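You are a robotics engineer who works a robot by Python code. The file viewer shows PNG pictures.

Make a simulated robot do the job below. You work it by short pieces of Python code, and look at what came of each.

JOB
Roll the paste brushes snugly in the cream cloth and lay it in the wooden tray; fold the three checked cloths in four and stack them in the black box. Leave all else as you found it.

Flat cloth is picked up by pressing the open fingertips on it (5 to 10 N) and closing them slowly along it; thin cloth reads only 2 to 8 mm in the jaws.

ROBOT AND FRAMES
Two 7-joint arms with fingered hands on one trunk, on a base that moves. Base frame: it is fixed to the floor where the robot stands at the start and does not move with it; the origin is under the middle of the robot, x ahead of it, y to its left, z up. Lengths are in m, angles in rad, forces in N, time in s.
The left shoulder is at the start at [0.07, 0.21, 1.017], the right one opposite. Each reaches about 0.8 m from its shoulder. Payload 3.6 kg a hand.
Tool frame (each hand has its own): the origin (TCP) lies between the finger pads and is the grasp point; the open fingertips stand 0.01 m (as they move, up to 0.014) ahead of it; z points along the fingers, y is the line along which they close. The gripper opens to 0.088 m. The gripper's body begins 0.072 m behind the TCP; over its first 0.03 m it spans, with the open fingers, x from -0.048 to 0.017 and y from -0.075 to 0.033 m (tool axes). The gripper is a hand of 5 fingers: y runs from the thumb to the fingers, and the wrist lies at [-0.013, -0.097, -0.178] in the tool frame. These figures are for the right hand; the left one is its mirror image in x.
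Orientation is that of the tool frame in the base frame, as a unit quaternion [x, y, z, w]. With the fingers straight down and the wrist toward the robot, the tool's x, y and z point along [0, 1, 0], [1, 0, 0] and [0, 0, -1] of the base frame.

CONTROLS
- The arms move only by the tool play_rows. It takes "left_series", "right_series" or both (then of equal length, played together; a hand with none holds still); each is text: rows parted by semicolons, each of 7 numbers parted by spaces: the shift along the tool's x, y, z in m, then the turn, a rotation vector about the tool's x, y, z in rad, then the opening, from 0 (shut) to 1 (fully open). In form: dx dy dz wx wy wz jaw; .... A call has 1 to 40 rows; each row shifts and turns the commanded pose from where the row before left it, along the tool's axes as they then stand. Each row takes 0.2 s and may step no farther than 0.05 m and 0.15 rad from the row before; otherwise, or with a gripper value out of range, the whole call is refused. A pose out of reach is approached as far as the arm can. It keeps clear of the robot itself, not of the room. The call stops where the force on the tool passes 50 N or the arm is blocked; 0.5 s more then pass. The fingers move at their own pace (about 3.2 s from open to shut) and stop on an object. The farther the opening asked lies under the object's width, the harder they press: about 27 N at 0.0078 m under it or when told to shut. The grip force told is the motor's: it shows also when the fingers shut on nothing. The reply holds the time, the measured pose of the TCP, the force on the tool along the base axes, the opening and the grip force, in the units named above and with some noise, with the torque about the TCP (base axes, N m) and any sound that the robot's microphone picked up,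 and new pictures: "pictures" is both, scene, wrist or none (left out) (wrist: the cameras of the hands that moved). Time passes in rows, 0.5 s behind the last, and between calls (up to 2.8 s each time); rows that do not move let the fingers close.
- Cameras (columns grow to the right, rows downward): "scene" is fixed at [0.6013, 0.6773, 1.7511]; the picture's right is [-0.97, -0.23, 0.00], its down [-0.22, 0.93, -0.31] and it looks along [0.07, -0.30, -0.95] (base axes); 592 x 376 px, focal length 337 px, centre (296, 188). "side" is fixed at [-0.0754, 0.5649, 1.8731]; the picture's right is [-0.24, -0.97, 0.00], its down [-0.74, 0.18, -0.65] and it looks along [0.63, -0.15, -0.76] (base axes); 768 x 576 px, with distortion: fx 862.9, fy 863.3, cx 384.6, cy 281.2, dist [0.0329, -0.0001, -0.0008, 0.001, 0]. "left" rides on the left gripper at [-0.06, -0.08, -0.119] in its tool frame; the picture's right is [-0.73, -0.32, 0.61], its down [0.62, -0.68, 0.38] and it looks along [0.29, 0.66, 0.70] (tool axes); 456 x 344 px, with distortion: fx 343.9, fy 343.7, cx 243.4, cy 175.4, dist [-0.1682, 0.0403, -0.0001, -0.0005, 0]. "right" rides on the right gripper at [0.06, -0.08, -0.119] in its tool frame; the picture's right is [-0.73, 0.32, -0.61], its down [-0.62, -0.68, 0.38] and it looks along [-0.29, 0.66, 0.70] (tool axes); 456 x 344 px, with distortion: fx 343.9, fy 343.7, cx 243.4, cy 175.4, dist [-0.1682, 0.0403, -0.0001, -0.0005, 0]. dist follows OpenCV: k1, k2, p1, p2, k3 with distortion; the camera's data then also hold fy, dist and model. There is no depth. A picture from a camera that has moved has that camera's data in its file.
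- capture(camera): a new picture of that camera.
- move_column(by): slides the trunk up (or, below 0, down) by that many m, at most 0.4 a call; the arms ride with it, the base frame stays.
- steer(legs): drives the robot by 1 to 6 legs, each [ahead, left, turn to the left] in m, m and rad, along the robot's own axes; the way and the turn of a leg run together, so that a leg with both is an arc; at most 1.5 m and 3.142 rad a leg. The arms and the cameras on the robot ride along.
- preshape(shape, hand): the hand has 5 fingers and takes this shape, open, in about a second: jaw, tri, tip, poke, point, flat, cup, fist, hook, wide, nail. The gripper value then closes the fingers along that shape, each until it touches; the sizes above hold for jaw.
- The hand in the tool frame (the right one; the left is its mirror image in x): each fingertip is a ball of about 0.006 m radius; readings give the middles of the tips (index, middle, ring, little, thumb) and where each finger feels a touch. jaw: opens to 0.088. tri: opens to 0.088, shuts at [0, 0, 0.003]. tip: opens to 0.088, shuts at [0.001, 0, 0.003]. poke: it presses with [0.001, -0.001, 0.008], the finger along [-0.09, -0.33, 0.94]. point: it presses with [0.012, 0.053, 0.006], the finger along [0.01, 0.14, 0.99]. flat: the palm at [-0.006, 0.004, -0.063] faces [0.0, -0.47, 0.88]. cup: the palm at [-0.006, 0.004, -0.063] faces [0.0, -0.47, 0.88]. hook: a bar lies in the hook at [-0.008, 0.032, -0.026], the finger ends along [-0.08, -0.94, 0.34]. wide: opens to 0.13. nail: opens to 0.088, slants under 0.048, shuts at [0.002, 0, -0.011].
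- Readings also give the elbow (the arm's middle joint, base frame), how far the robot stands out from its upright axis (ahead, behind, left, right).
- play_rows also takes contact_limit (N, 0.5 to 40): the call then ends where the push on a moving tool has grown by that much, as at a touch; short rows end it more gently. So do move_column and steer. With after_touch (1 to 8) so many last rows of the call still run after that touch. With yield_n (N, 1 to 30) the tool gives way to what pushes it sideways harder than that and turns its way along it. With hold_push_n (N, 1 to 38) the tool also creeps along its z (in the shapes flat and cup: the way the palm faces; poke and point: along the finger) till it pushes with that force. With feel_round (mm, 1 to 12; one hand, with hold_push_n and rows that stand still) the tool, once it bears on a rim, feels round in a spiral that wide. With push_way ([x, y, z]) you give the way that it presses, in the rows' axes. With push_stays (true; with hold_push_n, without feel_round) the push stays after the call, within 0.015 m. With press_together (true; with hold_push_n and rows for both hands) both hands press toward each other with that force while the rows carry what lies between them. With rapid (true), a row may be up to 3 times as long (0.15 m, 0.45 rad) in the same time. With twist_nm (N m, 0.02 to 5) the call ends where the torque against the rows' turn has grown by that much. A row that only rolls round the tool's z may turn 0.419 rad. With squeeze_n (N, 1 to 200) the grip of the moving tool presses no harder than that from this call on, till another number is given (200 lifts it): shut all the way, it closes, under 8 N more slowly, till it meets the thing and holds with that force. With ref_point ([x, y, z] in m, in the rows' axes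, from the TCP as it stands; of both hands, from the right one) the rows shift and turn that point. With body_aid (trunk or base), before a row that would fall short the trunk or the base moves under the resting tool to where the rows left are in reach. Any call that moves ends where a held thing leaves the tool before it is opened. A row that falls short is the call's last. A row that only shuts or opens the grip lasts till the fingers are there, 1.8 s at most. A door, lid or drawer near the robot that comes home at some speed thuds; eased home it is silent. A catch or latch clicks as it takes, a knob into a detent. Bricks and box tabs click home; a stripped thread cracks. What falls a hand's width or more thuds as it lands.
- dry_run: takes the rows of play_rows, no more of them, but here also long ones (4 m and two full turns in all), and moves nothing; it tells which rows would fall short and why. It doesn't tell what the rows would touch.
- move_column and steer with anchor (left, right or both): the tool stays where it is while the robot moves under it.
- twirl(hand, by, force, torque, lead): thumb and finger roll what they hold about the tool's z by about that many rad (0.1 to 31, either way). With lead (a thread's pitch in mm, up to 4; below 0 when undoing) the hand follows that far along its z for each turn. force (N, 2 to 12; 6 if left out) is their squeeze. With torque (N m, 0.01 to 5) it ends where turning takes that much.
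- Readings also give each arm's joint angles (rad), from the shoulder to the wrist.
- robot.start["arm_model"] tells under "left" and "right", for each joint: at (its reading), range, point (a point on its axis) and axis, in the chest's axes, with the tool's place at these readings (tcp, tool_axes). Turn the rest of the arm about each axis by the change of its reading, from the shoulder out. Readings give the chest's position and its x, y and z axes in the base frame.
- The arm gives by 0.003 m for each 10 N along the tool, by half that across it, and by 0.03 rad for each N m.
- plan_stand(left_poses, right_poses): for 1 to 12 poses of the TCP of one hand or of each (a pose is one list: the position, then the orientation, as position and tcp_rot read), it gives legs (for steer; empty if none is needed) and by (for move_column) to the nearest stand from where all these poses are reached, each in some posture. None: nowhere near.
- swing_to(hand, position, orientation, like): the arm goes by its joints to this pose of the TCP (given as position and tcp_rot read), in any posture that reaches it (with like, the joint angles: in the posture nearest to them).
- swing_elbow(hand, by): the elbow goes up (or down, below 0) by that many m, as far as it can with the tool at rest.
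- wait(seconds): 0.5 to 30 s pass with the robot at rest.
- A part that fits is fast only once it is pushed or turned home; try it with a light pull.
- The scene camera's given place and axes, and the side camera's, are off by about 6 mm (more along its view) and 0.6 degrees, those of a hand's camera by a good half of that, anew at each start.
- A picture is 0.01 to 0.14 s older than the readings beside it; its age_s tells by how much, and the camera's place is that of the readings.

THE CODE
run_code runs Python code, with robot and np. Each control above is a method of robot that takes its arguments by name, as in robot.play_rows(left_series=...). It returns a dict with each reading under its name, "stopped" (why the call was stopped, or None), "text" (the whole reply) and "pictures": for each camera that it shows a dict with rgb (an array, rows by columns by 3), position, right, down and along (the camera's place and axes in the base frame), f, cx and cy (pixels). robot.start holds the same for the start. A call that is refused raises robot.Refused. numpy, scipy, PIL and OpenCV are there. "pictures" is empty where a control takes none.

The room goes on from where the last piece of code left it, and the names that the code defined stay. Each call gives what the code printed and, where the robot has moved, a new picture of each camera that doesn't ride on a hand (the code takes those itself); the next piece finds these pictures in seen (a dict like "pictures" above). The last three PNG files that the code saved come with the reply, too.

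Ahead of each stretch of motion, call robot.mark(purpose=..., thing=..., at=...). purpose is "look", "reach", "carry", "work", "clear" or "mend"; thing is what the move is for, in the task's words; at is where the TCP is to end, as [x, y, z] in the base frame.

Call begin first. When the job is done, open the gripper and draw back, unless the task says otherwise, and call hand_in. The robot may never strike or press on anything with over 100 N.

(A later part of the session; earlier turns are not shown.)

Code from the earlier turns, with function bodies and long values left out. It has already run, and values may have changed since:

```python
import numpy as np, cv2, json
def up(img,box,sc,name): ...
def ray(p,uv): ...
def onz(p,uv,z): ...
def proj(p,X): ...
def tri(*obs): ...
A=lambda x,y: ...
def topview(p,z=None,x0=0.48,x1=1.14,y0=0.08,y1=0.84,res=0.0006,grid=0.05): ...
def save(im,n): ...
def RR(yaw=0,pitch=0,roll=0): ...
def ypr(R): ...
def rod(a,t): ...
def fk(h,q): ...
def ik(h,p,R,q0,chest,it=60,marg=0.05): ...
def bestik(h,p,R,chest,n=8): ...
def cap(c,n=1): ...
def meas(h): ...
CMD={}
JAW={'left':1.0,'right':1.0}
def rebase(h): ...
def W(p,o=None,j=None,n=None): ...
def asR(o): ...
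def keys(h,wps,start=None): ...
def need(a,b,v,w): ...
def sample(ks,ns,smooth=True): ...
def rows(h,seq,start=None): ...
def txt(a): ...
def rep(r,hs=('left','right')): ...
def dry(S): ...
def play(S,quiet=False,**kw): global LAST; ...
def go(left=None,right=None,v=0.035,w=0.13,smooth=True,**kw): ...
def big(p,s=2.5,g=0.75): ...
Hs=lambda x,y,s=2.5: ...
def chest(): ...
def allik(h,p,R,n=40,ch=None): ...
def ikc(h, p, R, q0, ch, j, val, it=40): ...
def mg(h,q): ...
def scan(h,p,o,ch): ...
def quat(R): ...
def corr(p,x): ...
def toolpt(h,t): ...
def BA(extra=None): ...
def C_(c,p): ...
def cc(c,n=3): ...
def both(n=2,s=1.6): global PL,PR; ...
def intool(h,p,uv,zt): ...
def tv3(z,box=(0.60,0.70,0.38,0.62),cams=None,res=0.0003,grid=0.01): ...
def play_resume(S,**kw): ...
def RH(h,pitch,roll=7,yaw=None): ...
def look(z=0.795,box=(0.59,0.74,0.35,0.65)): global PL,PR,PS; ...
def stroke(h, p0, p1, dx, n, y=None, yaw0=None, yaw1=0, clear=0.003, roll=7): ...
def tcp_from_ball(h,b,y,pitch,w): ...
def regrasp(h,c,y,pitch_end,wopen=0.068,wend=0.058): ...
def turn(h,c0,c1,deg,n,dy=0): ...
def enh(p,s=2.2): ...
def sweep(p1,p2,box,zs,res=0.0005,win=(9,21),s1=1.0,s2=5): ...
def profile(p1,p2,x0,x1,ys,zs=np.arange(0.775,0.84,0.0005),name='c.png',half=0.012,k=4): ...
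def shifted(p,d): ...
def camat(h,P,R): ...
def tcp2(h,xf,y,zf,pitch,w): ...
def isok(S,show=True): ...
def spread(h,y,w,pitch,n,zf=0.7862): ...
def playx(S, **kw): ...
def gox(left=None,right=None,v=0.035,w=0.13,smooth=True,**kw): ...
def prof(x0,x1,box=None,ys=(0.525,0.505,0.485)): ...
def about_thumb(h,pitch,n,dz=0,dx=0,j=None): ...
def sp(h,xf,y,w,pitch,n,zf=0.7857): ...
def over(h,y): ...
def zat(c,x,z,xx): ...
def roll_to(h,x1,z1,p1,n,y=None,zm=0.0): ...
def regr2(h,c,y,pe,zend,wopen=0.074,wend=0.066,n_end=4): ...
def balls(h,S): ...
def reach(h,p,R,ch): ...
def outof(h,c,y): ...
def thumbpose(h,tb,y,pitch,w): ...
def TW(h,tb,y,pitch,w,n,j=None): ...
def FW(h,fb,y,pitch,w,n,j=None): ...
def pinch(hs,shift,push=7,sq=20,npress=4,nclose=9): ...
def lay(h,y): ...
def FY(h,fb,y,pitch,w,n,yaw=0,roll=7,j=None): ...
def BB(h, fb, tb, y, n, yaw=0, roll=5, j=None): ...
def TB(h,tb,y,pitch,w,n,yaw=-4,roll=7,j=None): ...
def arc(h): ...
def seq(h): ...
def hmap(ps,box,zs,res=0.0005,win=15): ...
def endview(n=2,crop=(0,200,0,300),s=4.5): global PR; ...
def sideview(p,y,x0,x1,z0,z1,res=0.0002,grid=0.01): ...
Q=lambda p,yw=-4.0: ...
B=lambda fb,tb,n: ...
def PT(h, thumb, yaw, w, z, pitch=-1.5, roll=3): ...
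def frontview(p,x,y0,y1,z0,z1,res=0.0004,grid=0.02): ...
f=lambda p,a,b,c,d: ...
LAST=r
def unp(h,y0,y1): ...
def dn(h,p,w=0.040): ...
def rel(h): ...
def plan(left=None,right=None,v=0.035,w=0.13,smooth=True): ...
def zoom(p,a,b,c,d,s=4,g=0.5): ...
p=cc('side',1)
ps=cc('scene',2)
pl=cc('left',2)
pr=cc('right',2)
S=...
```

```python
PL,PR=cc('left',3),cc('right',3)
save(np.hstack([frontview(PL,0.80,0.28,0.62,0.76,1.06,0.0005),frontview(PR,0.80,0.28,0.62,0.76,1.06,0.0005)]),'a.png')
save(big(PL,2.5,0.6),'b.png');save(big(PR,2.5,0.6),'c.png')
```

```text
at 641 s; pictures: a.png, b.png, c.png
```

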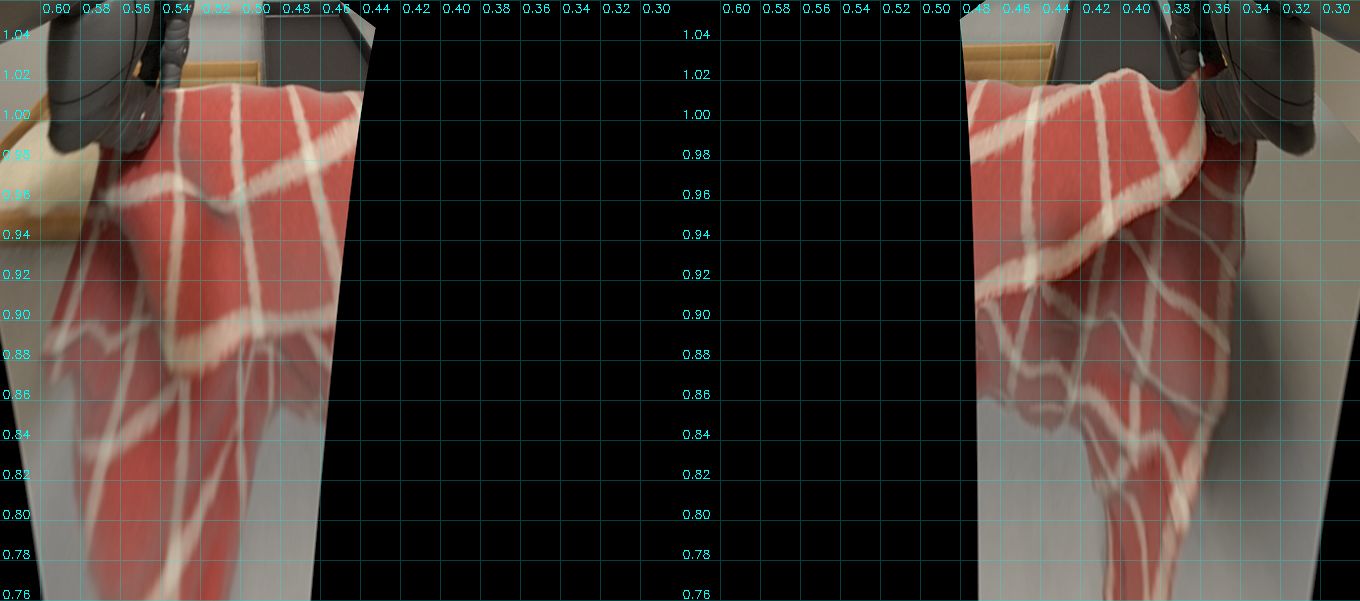

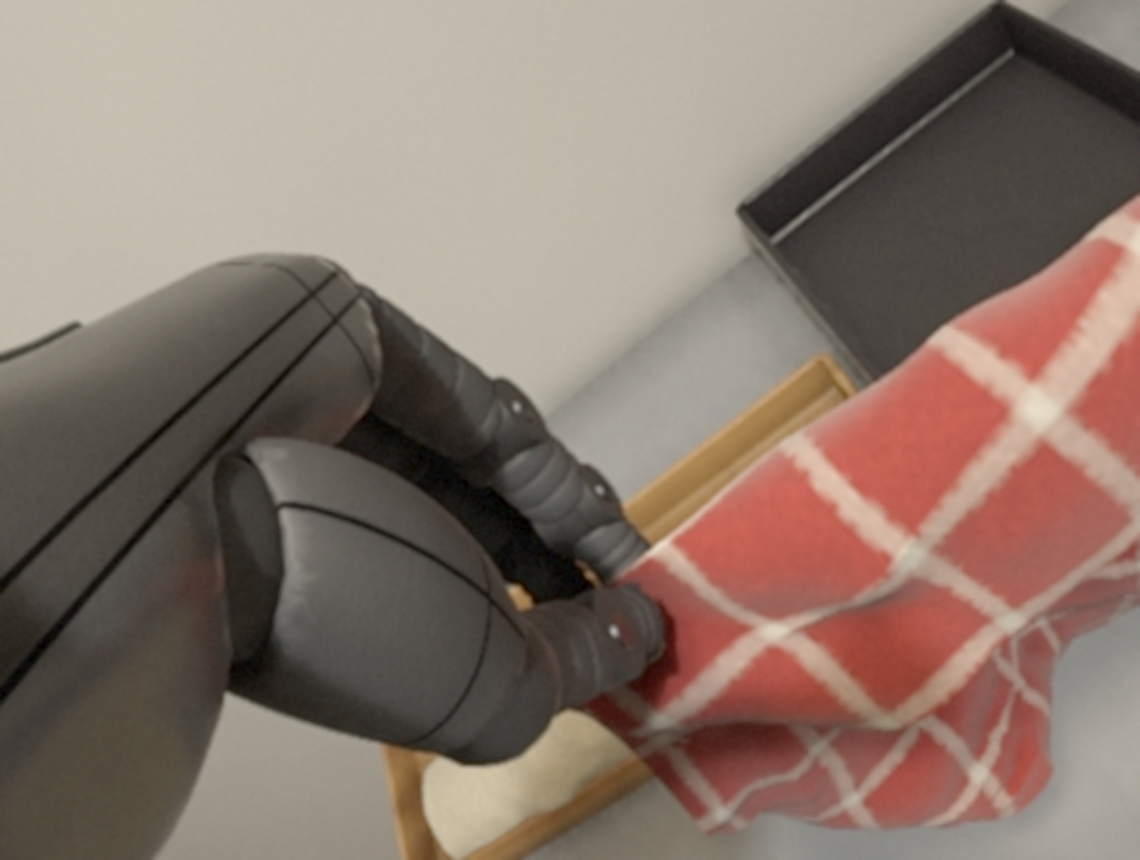

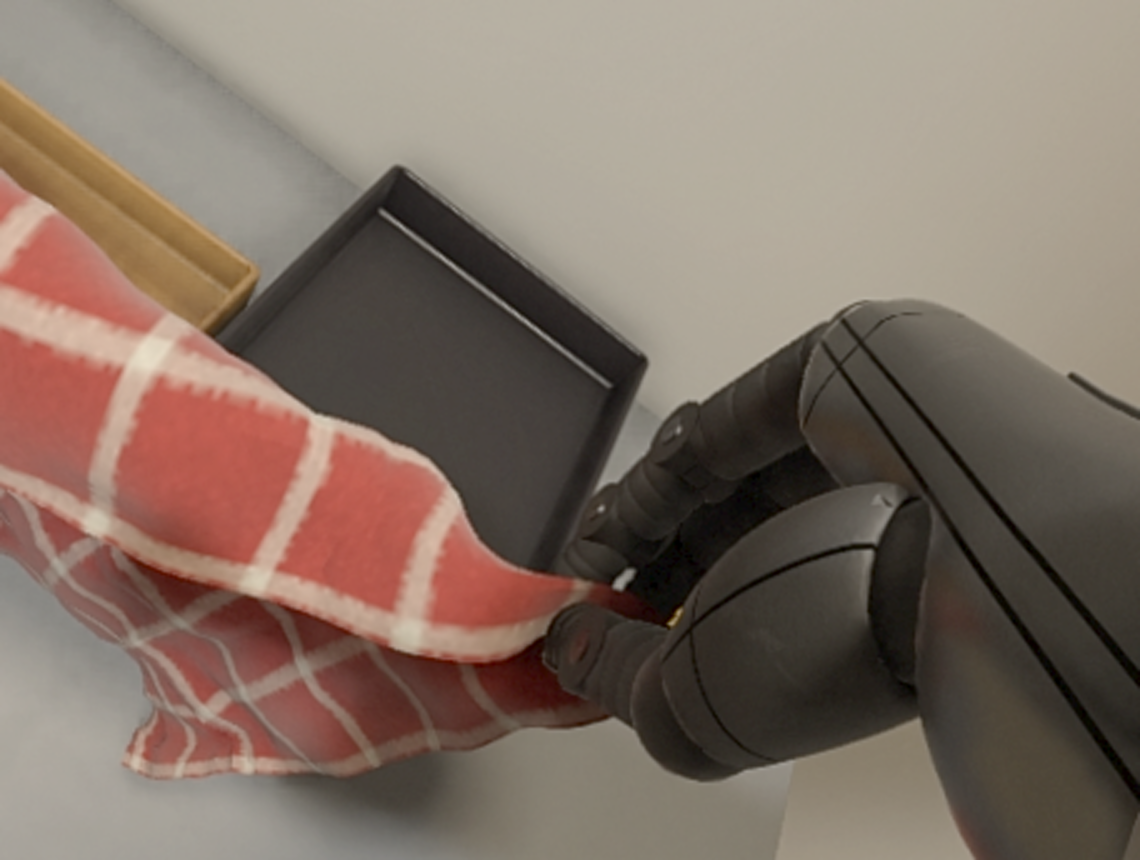

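```python
robot.mark(purpose='work',thing='red checked cloth: lay it out flat',at=[0.66,0.45,0.84])
rebase('left')
Lp=[(0.838,1.0,-4),(0.832,0.955,-6),(0.775,0.895,-8),(0.705,0.850,4)]
Rp=[(0.822,1.015,-4),(0.812,0.972,-6),(0.745,0.897,-10),(0.668,0.842,-4)]
ns=[3,3,5,6]
S=plan(left=[W([x,0.544,z],RH('left',p,4,-3),0,n) for (x,z,p),n in zip(Lp,ns)],
       right=[W([x,0.355,z],RH('right',p,4,-3),0,n) for (x,z,p),n in zip(Rp,ns)])
print([round(float(np.linalg.norm(a[0]-b[0])),3) for a,b in zip(S['left'],S['right'])])
if isok(S):
    r=play(S)
    PL,PR,PS=cc('left',1),cc('right',1),cc('scene',1)
    save(np.hstack([big(PL,1.7),big(PR,1.7)]),'a.png');save(zoom(PS,100,300,170,400,4,0.75),'b.png')
```

```text
[0.19, 0.19, 0.19, 0.191, 0.191, 0.191, 0.191, 0.191, 0.191, 0.191, 0.191, 0.192, 0.192, 0.192, 0.192, 0.193, 0.193]
t 645.1 stopped None {'chest position': [0.3033, 0.4747, 1.3806]}
  left [0.7049 0.5442 0.8499] ypr [-3.1  3.9 -4. ] err mm [-0.1  0.2 -0.1] F [-0.5, -0.3, 0.1] w 0.005 g 13.8 q [ 0.02  0.31 -0.73  1.69 -0.11 -1.02  0.82] el [0.401, 0.761, 1.084] {"left joints allow a turn about the tool's z of": [3.665, -0.873]}
  right [0.6679 0.355  0.8412] ypr [-3.2 -4.2  4.3] err mm [-0.1  0.  -0.8] F [1.0, -0.7, -0.2] w 0.008 g 14.3 q [ 0.9   0.59 -2.15  1.79 -0.18 -1.18  2.2 ] el [0.57, 0.114, 1.202] {"right joints allow a turn about the tool's z of": [0.349, -5.76]}
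at 645 s; pictures: scene, side, a.png, b.png
```

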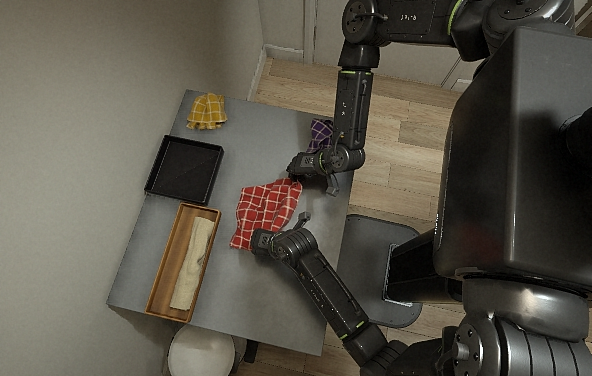

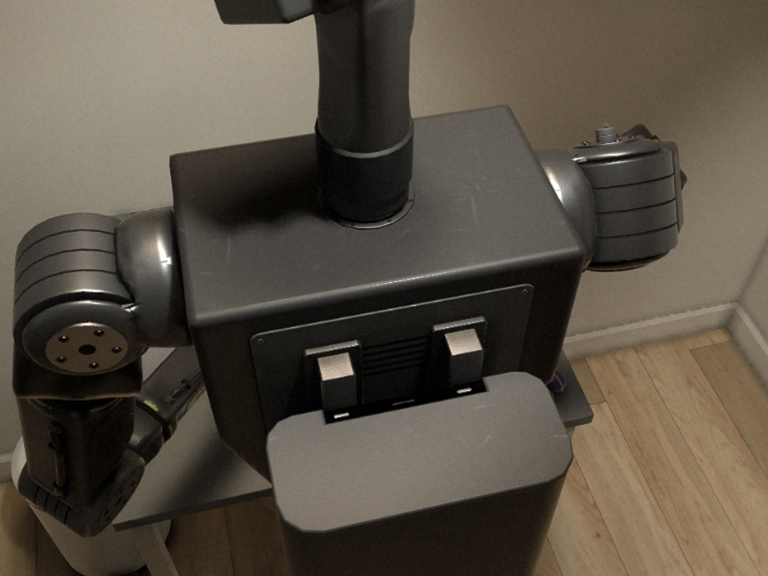

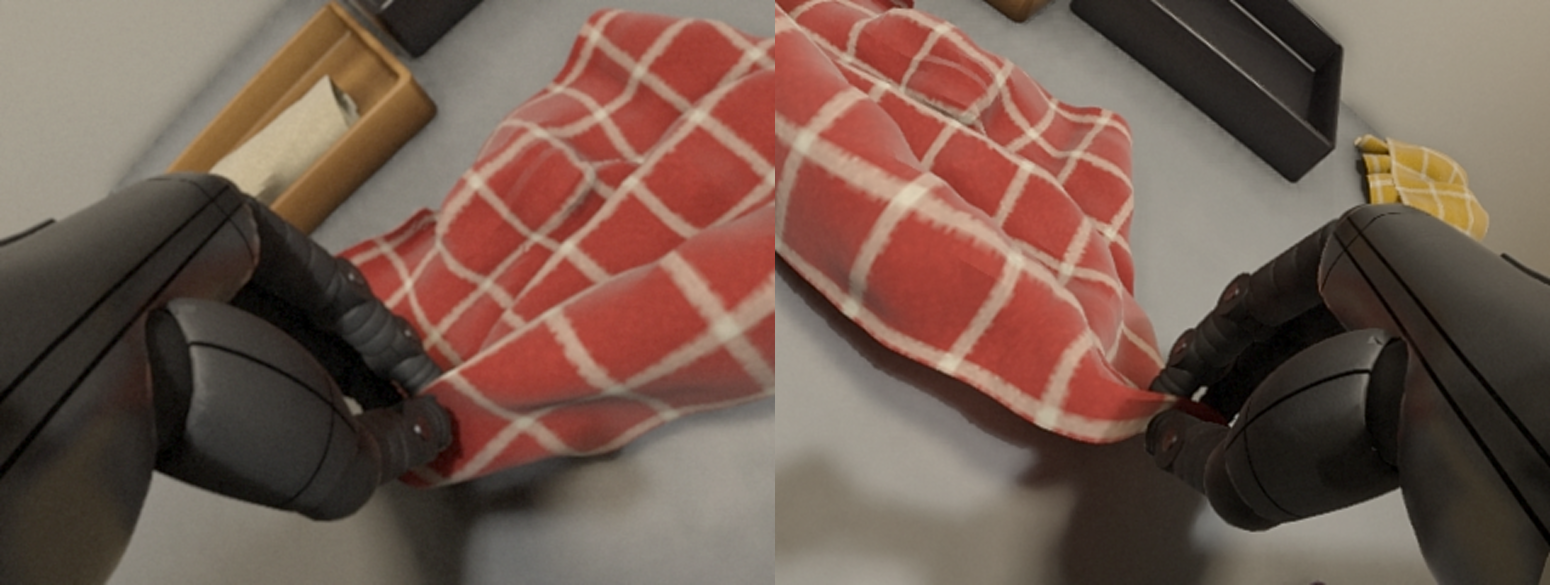

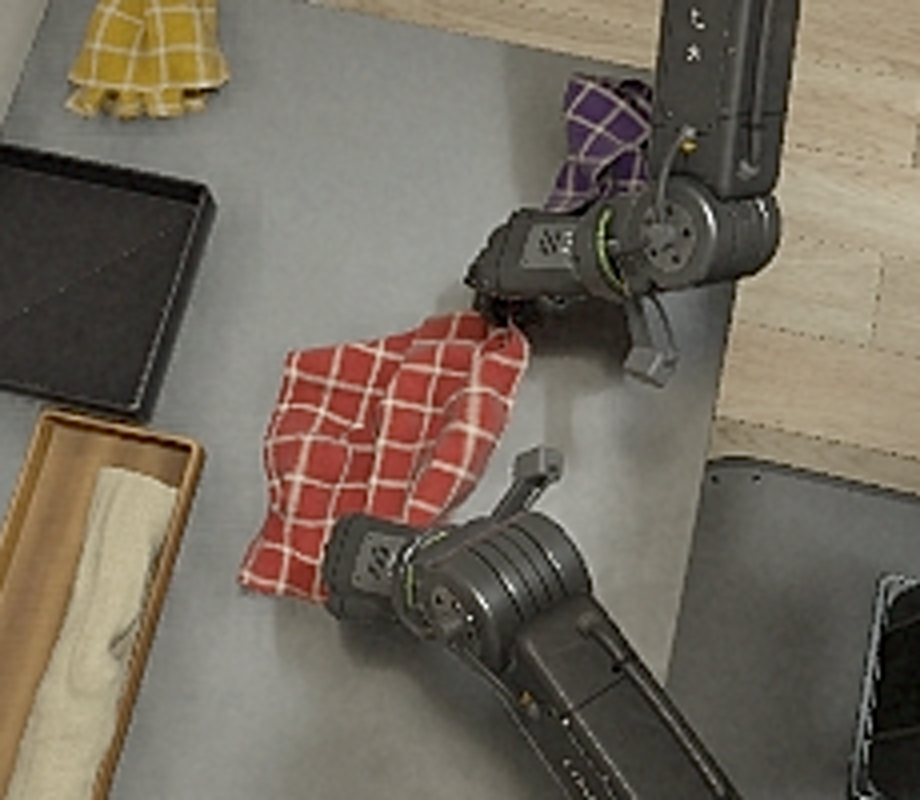

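```python
PL,PR,PS=cc('left',2),cc('right',2),cc('scene',4)
save(tv3(0.787,(0.58,0.90,0.29,0.63),res=0.0006),'a.png')
```

```text
at 645 s; pictures: a.png
```

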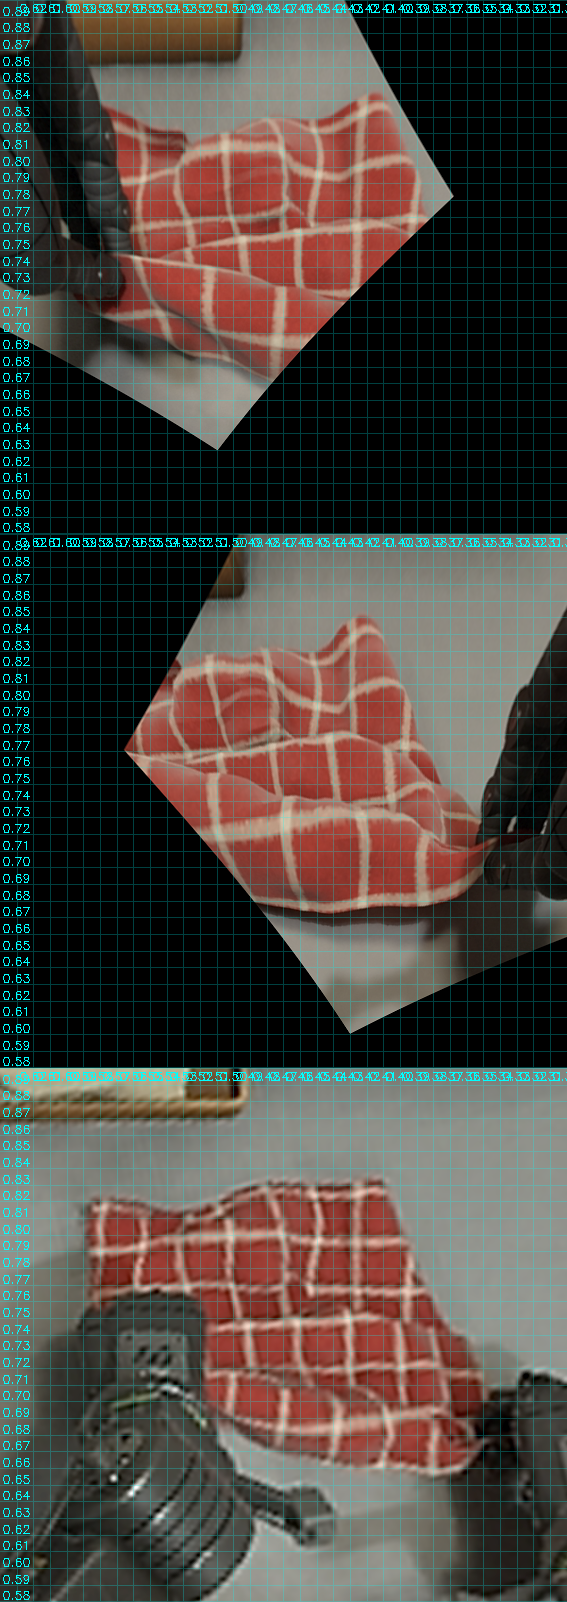

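```python
PS=cc('scene',8)
save(zoom(PS,165,260,220,315,10,0.75),'a.png');save(zoom(PR,0,280,0,280,4,0.7),'b.png');save(zoom(PL,0,300,180,456,4,0.7),'c.png')
```

```text
at 645 s; pictures: a.png, b.png, c.png
```

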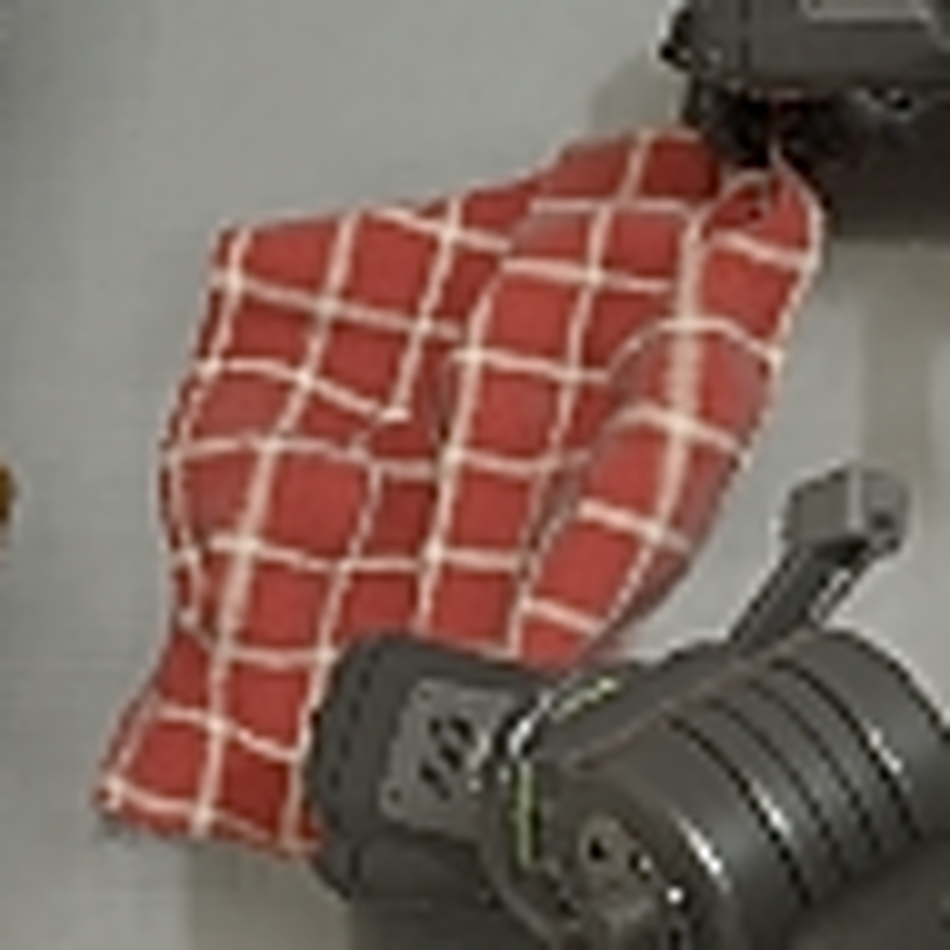

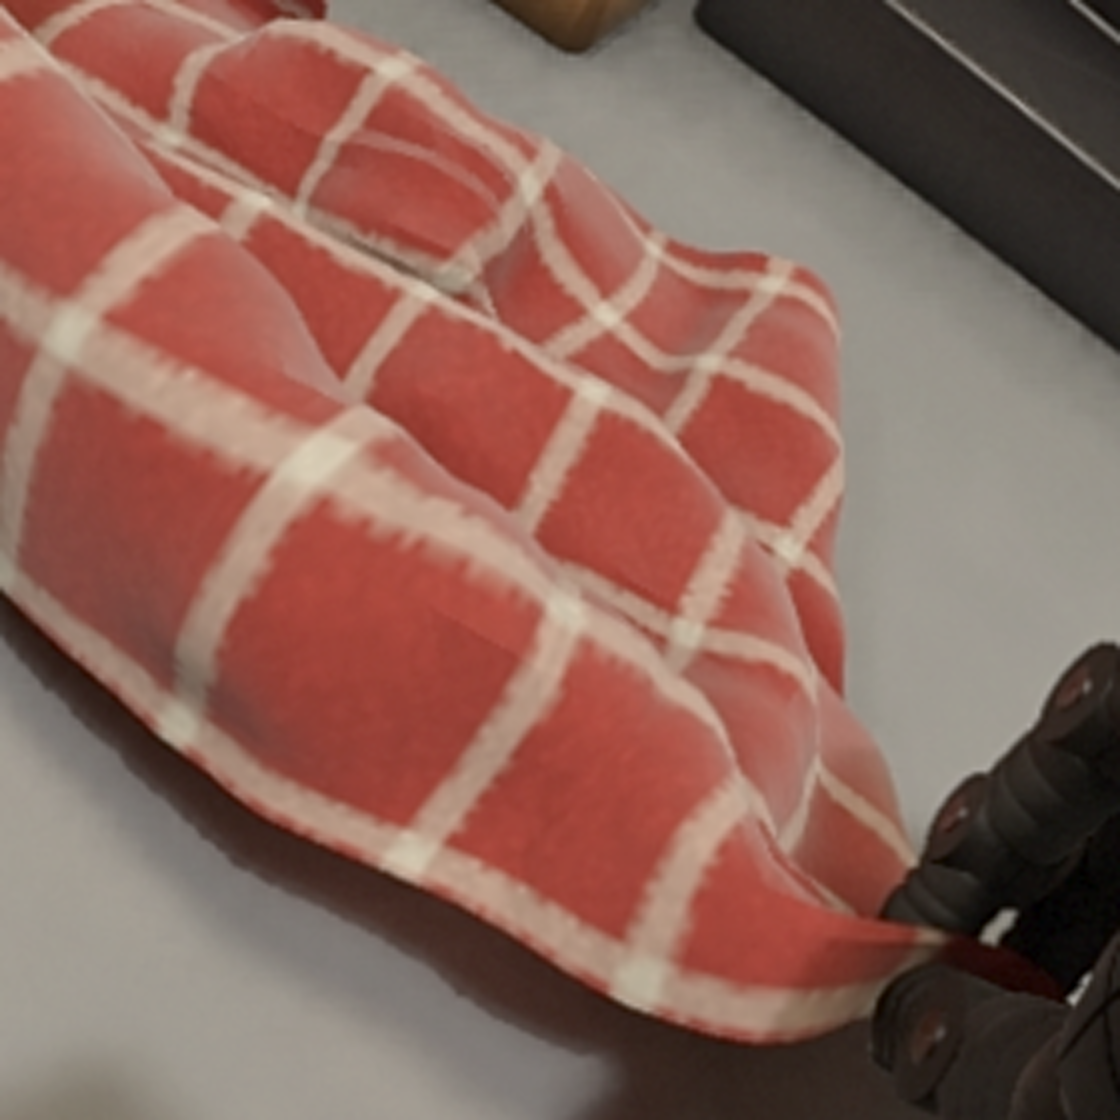

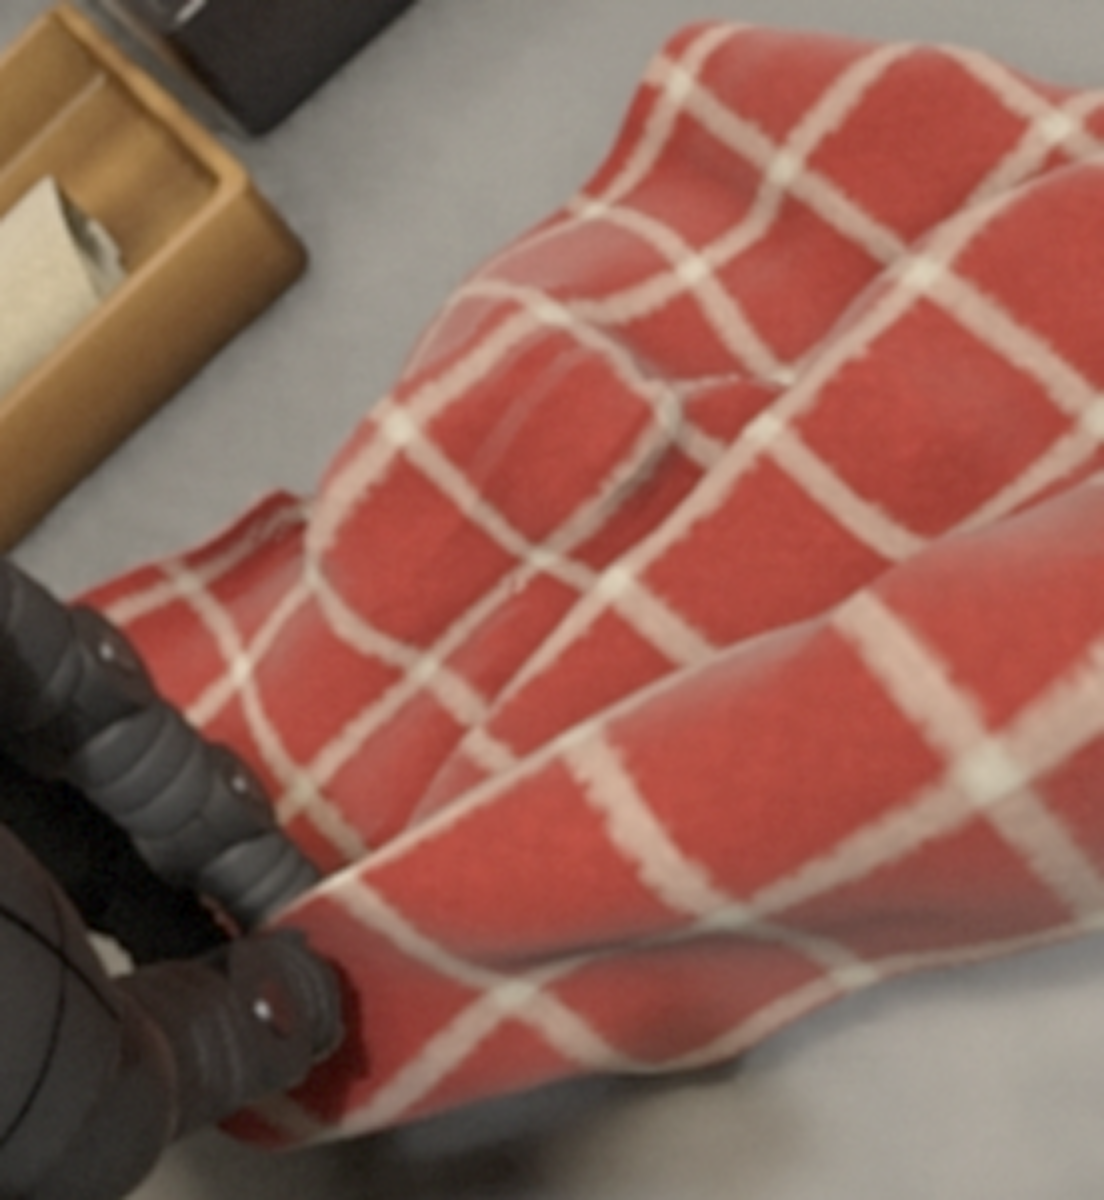

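```python
robot.mark(purpose='work',thing='red checked cloth: lay it out flat',at=[0.62,0.47,0.80])
Lp=[(0.672,0.556,0.846,12),(0.645,0.562,0.83,22),(0.648,0.562,0.800,18)]
Rp=[(0.630,0.364,0.83,2),(0.600,0.369,0.818,12),(0.603,0.369,0.798,10)]
ns=[3,4,4]
S=plan(left=[W([x,y,z],RH('left',p,4,-4),0,n) for (x,y,z,p),n in zip(Lp,ns)],
       right=[W([x,y,z],RH('right',p,4,-4),0,n) for (x,y,z,p),n in zip(Rp,ns)])
print([round(float(np.linalg.norm(a[0]-b[0])),3) for a,b in zip(S['left'],S['right'])])
if isok(S):
    r=play(S)
    PL,PR,PS=cc('left',1),cc('right',1),cc('scene',3)
    save(np.hstack([big(PL,1.7),big(PR,1.7)]),'a.png');save(zoom(PS,165,270,220,335,8,0.75),'b.png')
```

```text
[0.195, 0.196, 0.197, 0.198, 0.198, 0.199, 0.199, 0.198, 0.198, 0.198, 0.198]
t 648.0 stopped None {'chest position': [0.303, 0.4749, 1.3818]}
  left [0.6483 0.5623 0.7999] ypr [-4.2 17.9 -4.1] err mm [ 0.3  0.3 -0.1] F [-1.6, -1.0, 0.3] w 0.005 g 14.3 q [ 0.    0.33 -0.73  1.58  0.08 -1.06  0.73] el [0.394, 0.767, 1.086] {"left joints allow a turn about the tool's z of": [2.094, -0.698]}
  right [0.6027 0.3694 0.7978] ypr [-4.3  9.8  4.1] err mm [-0.3  0.4 -0.2] F [0.9, 1.0, 0.3] w 0.0078 g 14.4 q [ 0.83  0.52 -2.16  1.72  0.01 -1.08  2.17] el [0.562, 0.131, 1.182] {"right joints allow a turn about the tool's z of": [1.222, -5.934]}
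at 648 s; pictures: scene, side, a.png, b.png
```

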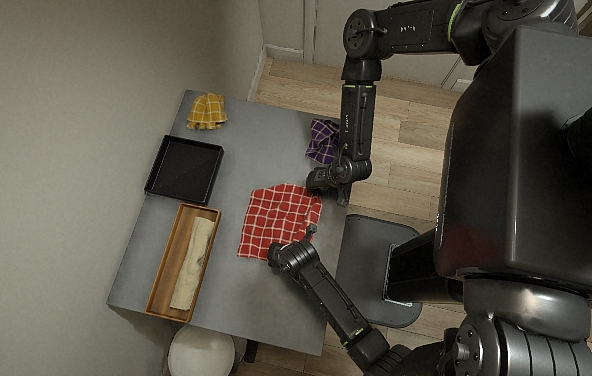

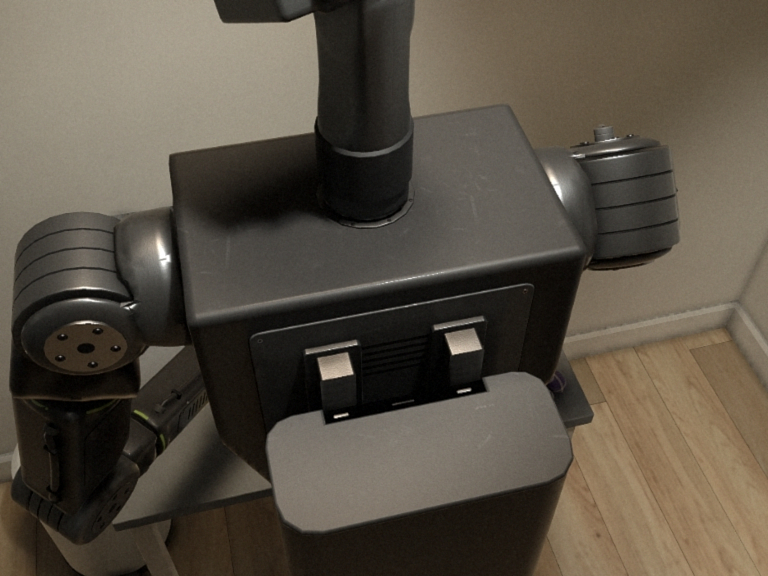

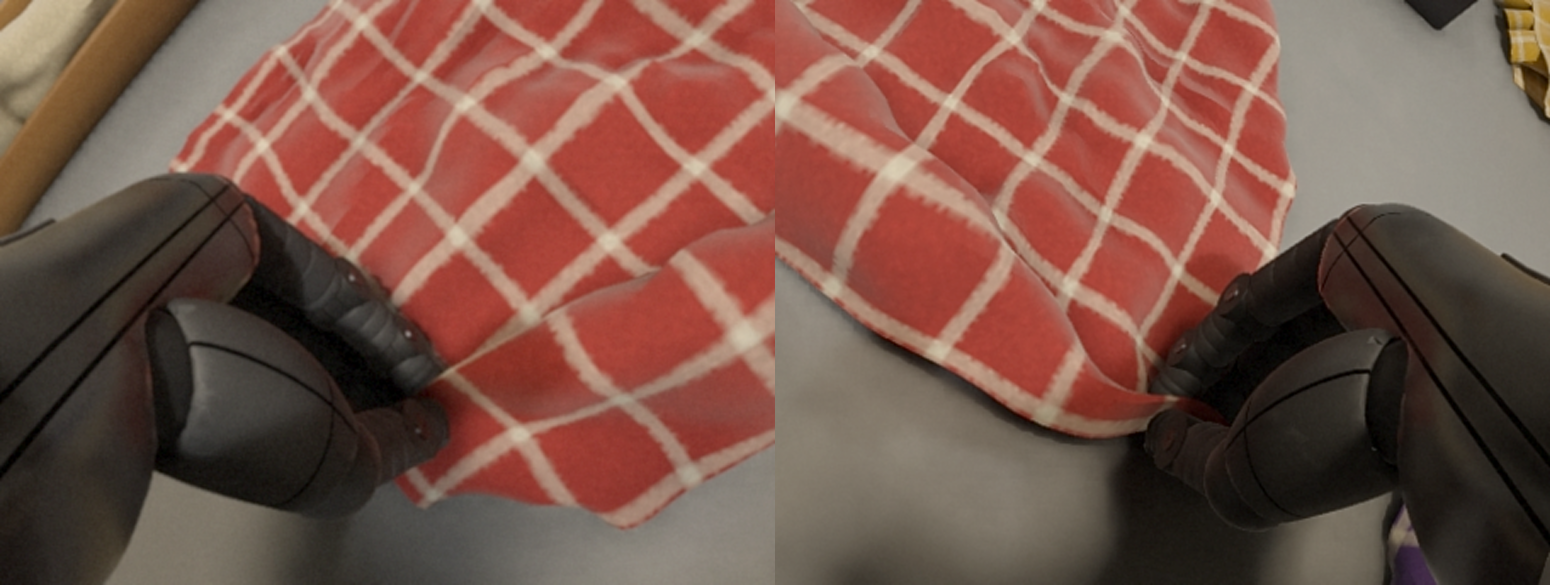

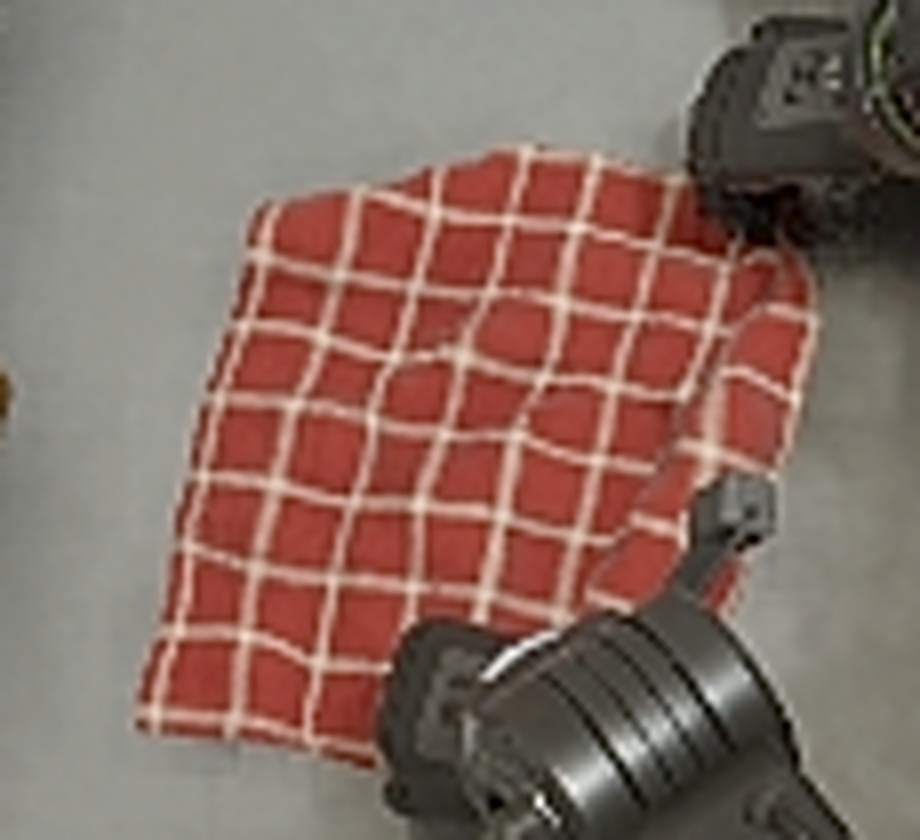

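```python
robot.mark(purpose='reach',thing='red checked cloth: midline',at=[0.70,0.475,0.84])
S=plan(left=[W([0.645,0.562,0.800],RH('left',12,4,-4),0.25,5),W([0.648,0.562,0.825],RH('left',6,4,-4),0.40,3),W([0.685,0.556,0.845],RH('left',0,4,-2),0.4545,3)],
       right=[W([0.600,0.369,0.798],RH('right',8,4,-4),0.25,5),W([0.606,0.369,0.823],RH('right',5,4,-4),0.40,3),W([0.680,0.392,0.845],RH('right',0,4,-2),0.4545,3)])
if isok(S):
    r=playx(S)
    PL,PR,PS=cc('left',2),cc('right',2),cc('scene',3)
    save(np.hstack([big(PL,1.7),big(PR,1.7)]),'a.png');save(np.hstack([topview(p,0.785,0.56,0.86,0.32,0.62,0.0005,0.02) for p in (PL,PR,PS)]),'b.png')
```

```text
t 651.0 stopped None {'chest position': [0.3027, 0.4749, 1.3816]}
  left [0.6851 0.5563 0.8454] ypr [-1.9 -0.1 -4.1] err mm [0.1 0.3 0.4] F [-0.3, -0.1, -0.4] w 0.0393 g 0.0 q [-0.08  0.34 -0.7   1.74 -0.24 -0.94  0.89] el [0.37, 0.77, 1.086] {"left joints allow a turn about the tool's z of": [1.047, -0.873]}
  right [0.68   0.3921 0.8453] ypr [-2.2  0.   4.3] err mm [0.  0.1 0.3] F [0.6, -0.3, -0.2] w 0.0384 g 0.1 q [ 0.94  0.5  -2.11  1.74 -0.01 -1.14  2.12] el [0.587, 0.14, 1.202] {"right joints allow a turn about the tool's z of": [1.047, -6.109]}
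at 651 s; pictures: scene, side, a.png, b.png
```

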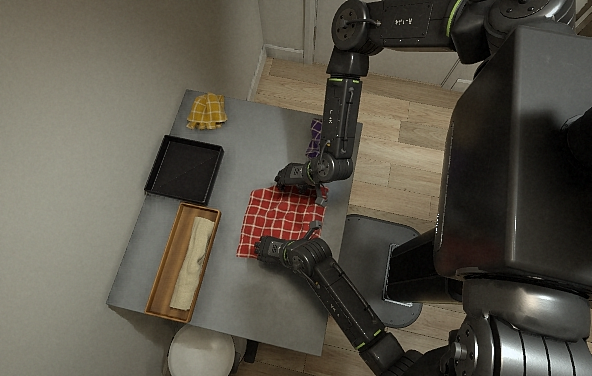

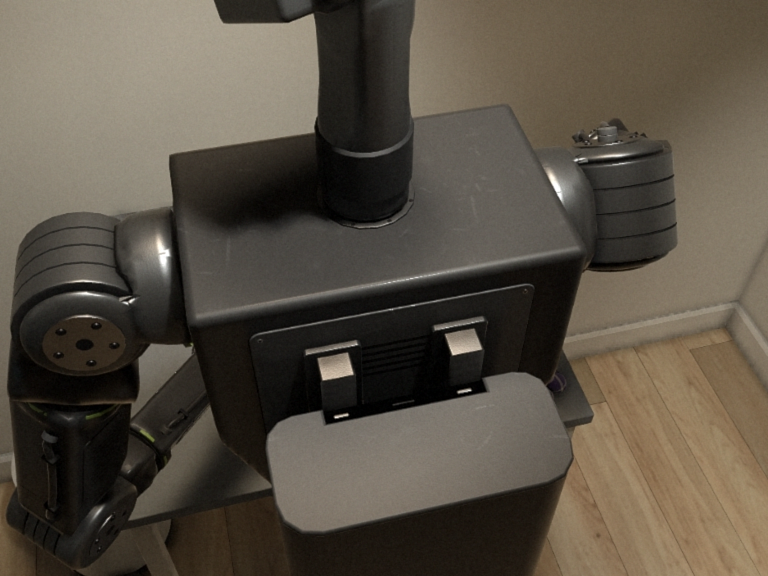

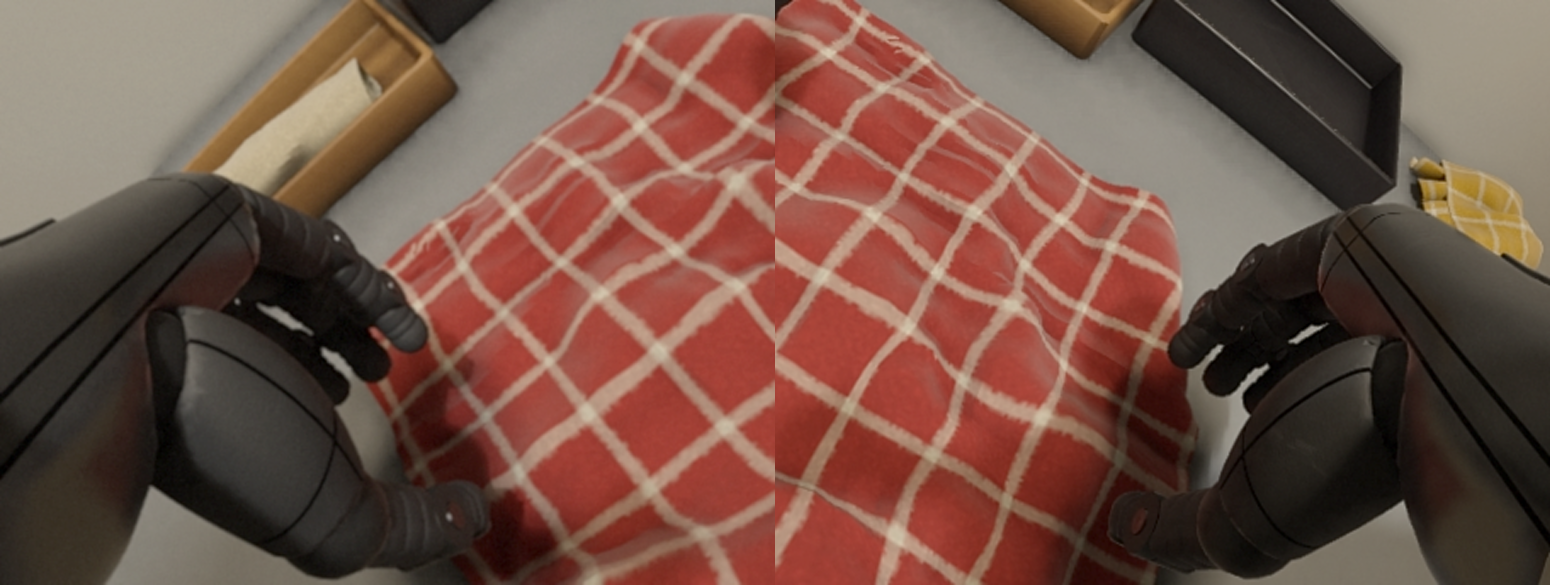

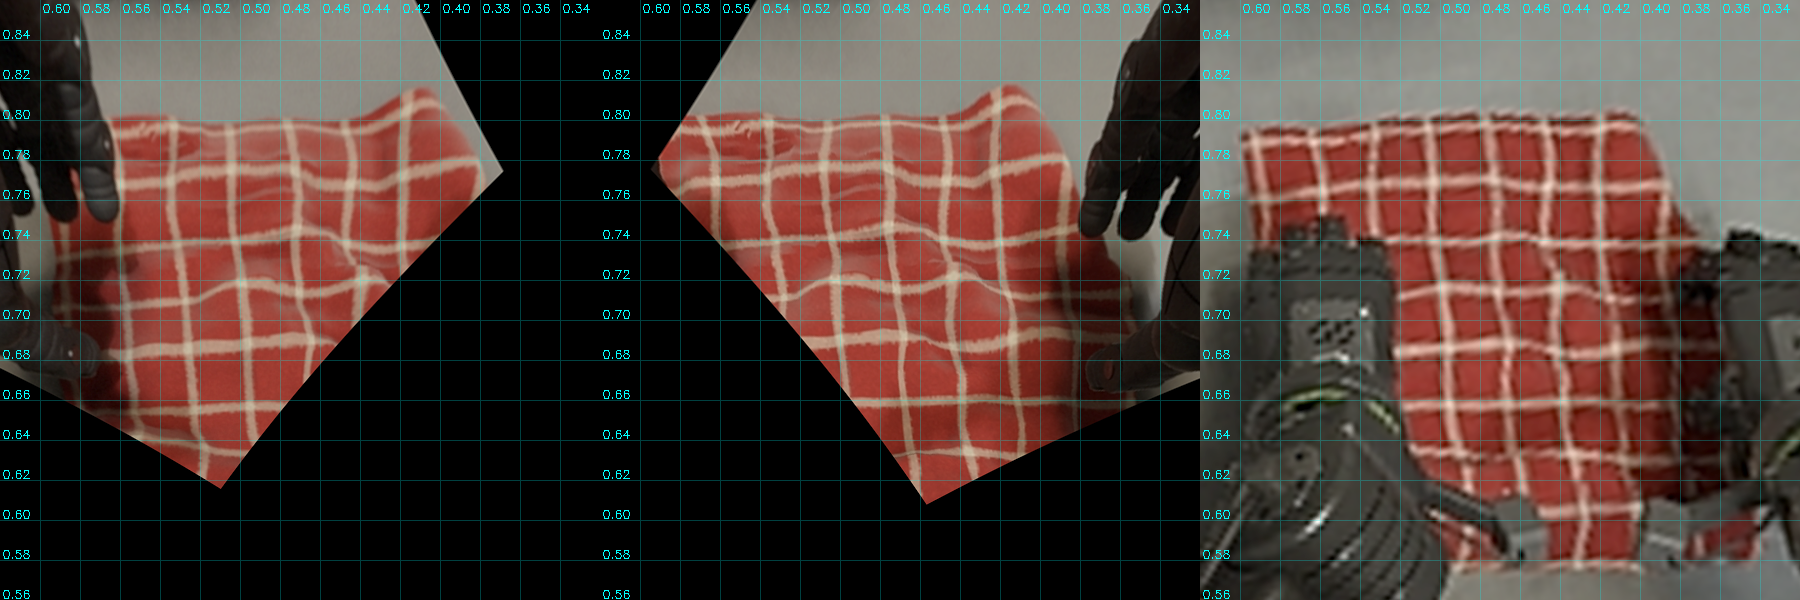

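```python
robot.mark(purpose='reach',thing='red checked cloth: midline',at=[0.685,0.471,0.79])
S=plan(left=[W([0.683,0.548,0.812],RH('left',-1.5,4,1),0.4545,2),W([0.683,0.547,0.7945],RH('left',-1.5,4,1),0.4545,3)],
       right=[W([0.686,0.394,0.812],RH('right',-1.5,4,1),0.4545,2),W([0.686,0.395,0.7945],RH('right',-1.5,4,1),0.4545,3)])
if isok(S):
    r=playx(S)
    r=pinch(['left','right'],{'left':0,'right':0},push=7,sq=14,npress=4,nclose=9)
    PL,PR,PS=cc('left',1),cc('right',1),cc('scene',1)
    save(np.hstack([big(PL,1.7),big(PR,1.7)]),'a.png')
```

```text
t 652.3 stopped None {'chest position': [0.3031, 0.4748, 1.3815]}
  left [0.6826 0.5469 0.7944] ypr [ 0.9 -1.5 -4.1] err mm [-0.4 -0.1 -0.1] F [0.1, -0.2, 0.0] w 0.0395 g 0.1 q [-0.09  0.24 -0.69  1.51 -0.41 -0.78  1.01] el [0.366, 0.739, 1.078] {"left joints allow a turn about the tool's z of": [5.934, -0.698]}
  right [0.6859 0.3952 0.7942] ypr [ 0.8 -1.7  4.1] err mm [-0.1  0.2 -0.3] F [0.6, -0.6, 0.0] w 0.0384 g 0.0 q [ 0.84  0.41 -2.13  1.5  -0.12 -1.01  2.16] el [0.576, 0.163, 1.177] {"right joints allow a turn about the tool's z of": [1.571, -5.934]}
t 654.4 stopped stopped in row 6 (left hand): the held thing left the tool; the commanded pose is now the measured one {'chest position': [0.3028, 0.4749, 1.3815], 'stopped in row 6 (left hand)': 'the held thing left the tool; the commanded pose is now the measured one'}
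  left [0.6853 0.5462 0.7907] ypr [ 0.9 -1.5 -4.1] err mm [ 2.3 -0.8 -3.8] F [0.5, -0.2, 5.2] w 0.0277 g 0.0 q [-0.09  0.22 -0.68  1.48 -0.41 -0.76  1.01] el [0.369, 0.736, 1.078] {'left_mean force': [0.12, -0.03, 3.61], "left joints allow a turn about the tool's z of": [5.934, -0.698]}
  right [0.687  0.3952 0.7898] ypr [ 0.9 -1.8  4. ] err mm [ 1.   0.2 -4.7] F [1.3, -0.1, 1.4] w 0.0189 g 6.7 q [ 0.83  0.4  -2.12  1.48 -0.13 -1.    2.16] el [0.575, 0.165, 1.174] {'right_mean force': [0.82, -0.62, 3.36], "right joints allow a turn about the tool's z of": [1.571, -5.934]}
t 659.4 stopped None {'chest position': [0.3013, 0.4748, 1.3816]}
  left [0.6817 0.5469 0.7894] ypr [ 1.  -1.7 -4.2] err mm [0. 0. 0.] F [-0.4, -0.2, 8.0] w 0.0063 g 14.0 q [-0.09  0.23 -0.68  1.48 -0.42 -0.75  1.02] el [0.366, 0.736, 1.078] {'left_mean force': [0.4, 0.14, 7.52], "left joints allow a turn about the tool's z of": [5.934, -0.698]}
  right [0.6863 0.3959 0.7892] ypr [ 0.8 -1.5  3.9] err mm [0. 0. 0.] F [1.8, 0.4, 6.6] w 0.0078 g 13.7 q [ 0.83  0.4  -2.12  1.48 -0.12 -0.99  2.15] el [0.575, 0.166, 1.173] {'right_mean force': [1.99, -0.3, 6.36], "right joints allow a turn about the tool's z of": [1.571, -5.934]}
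at 660 s; pictures: scene, side, a.png
```

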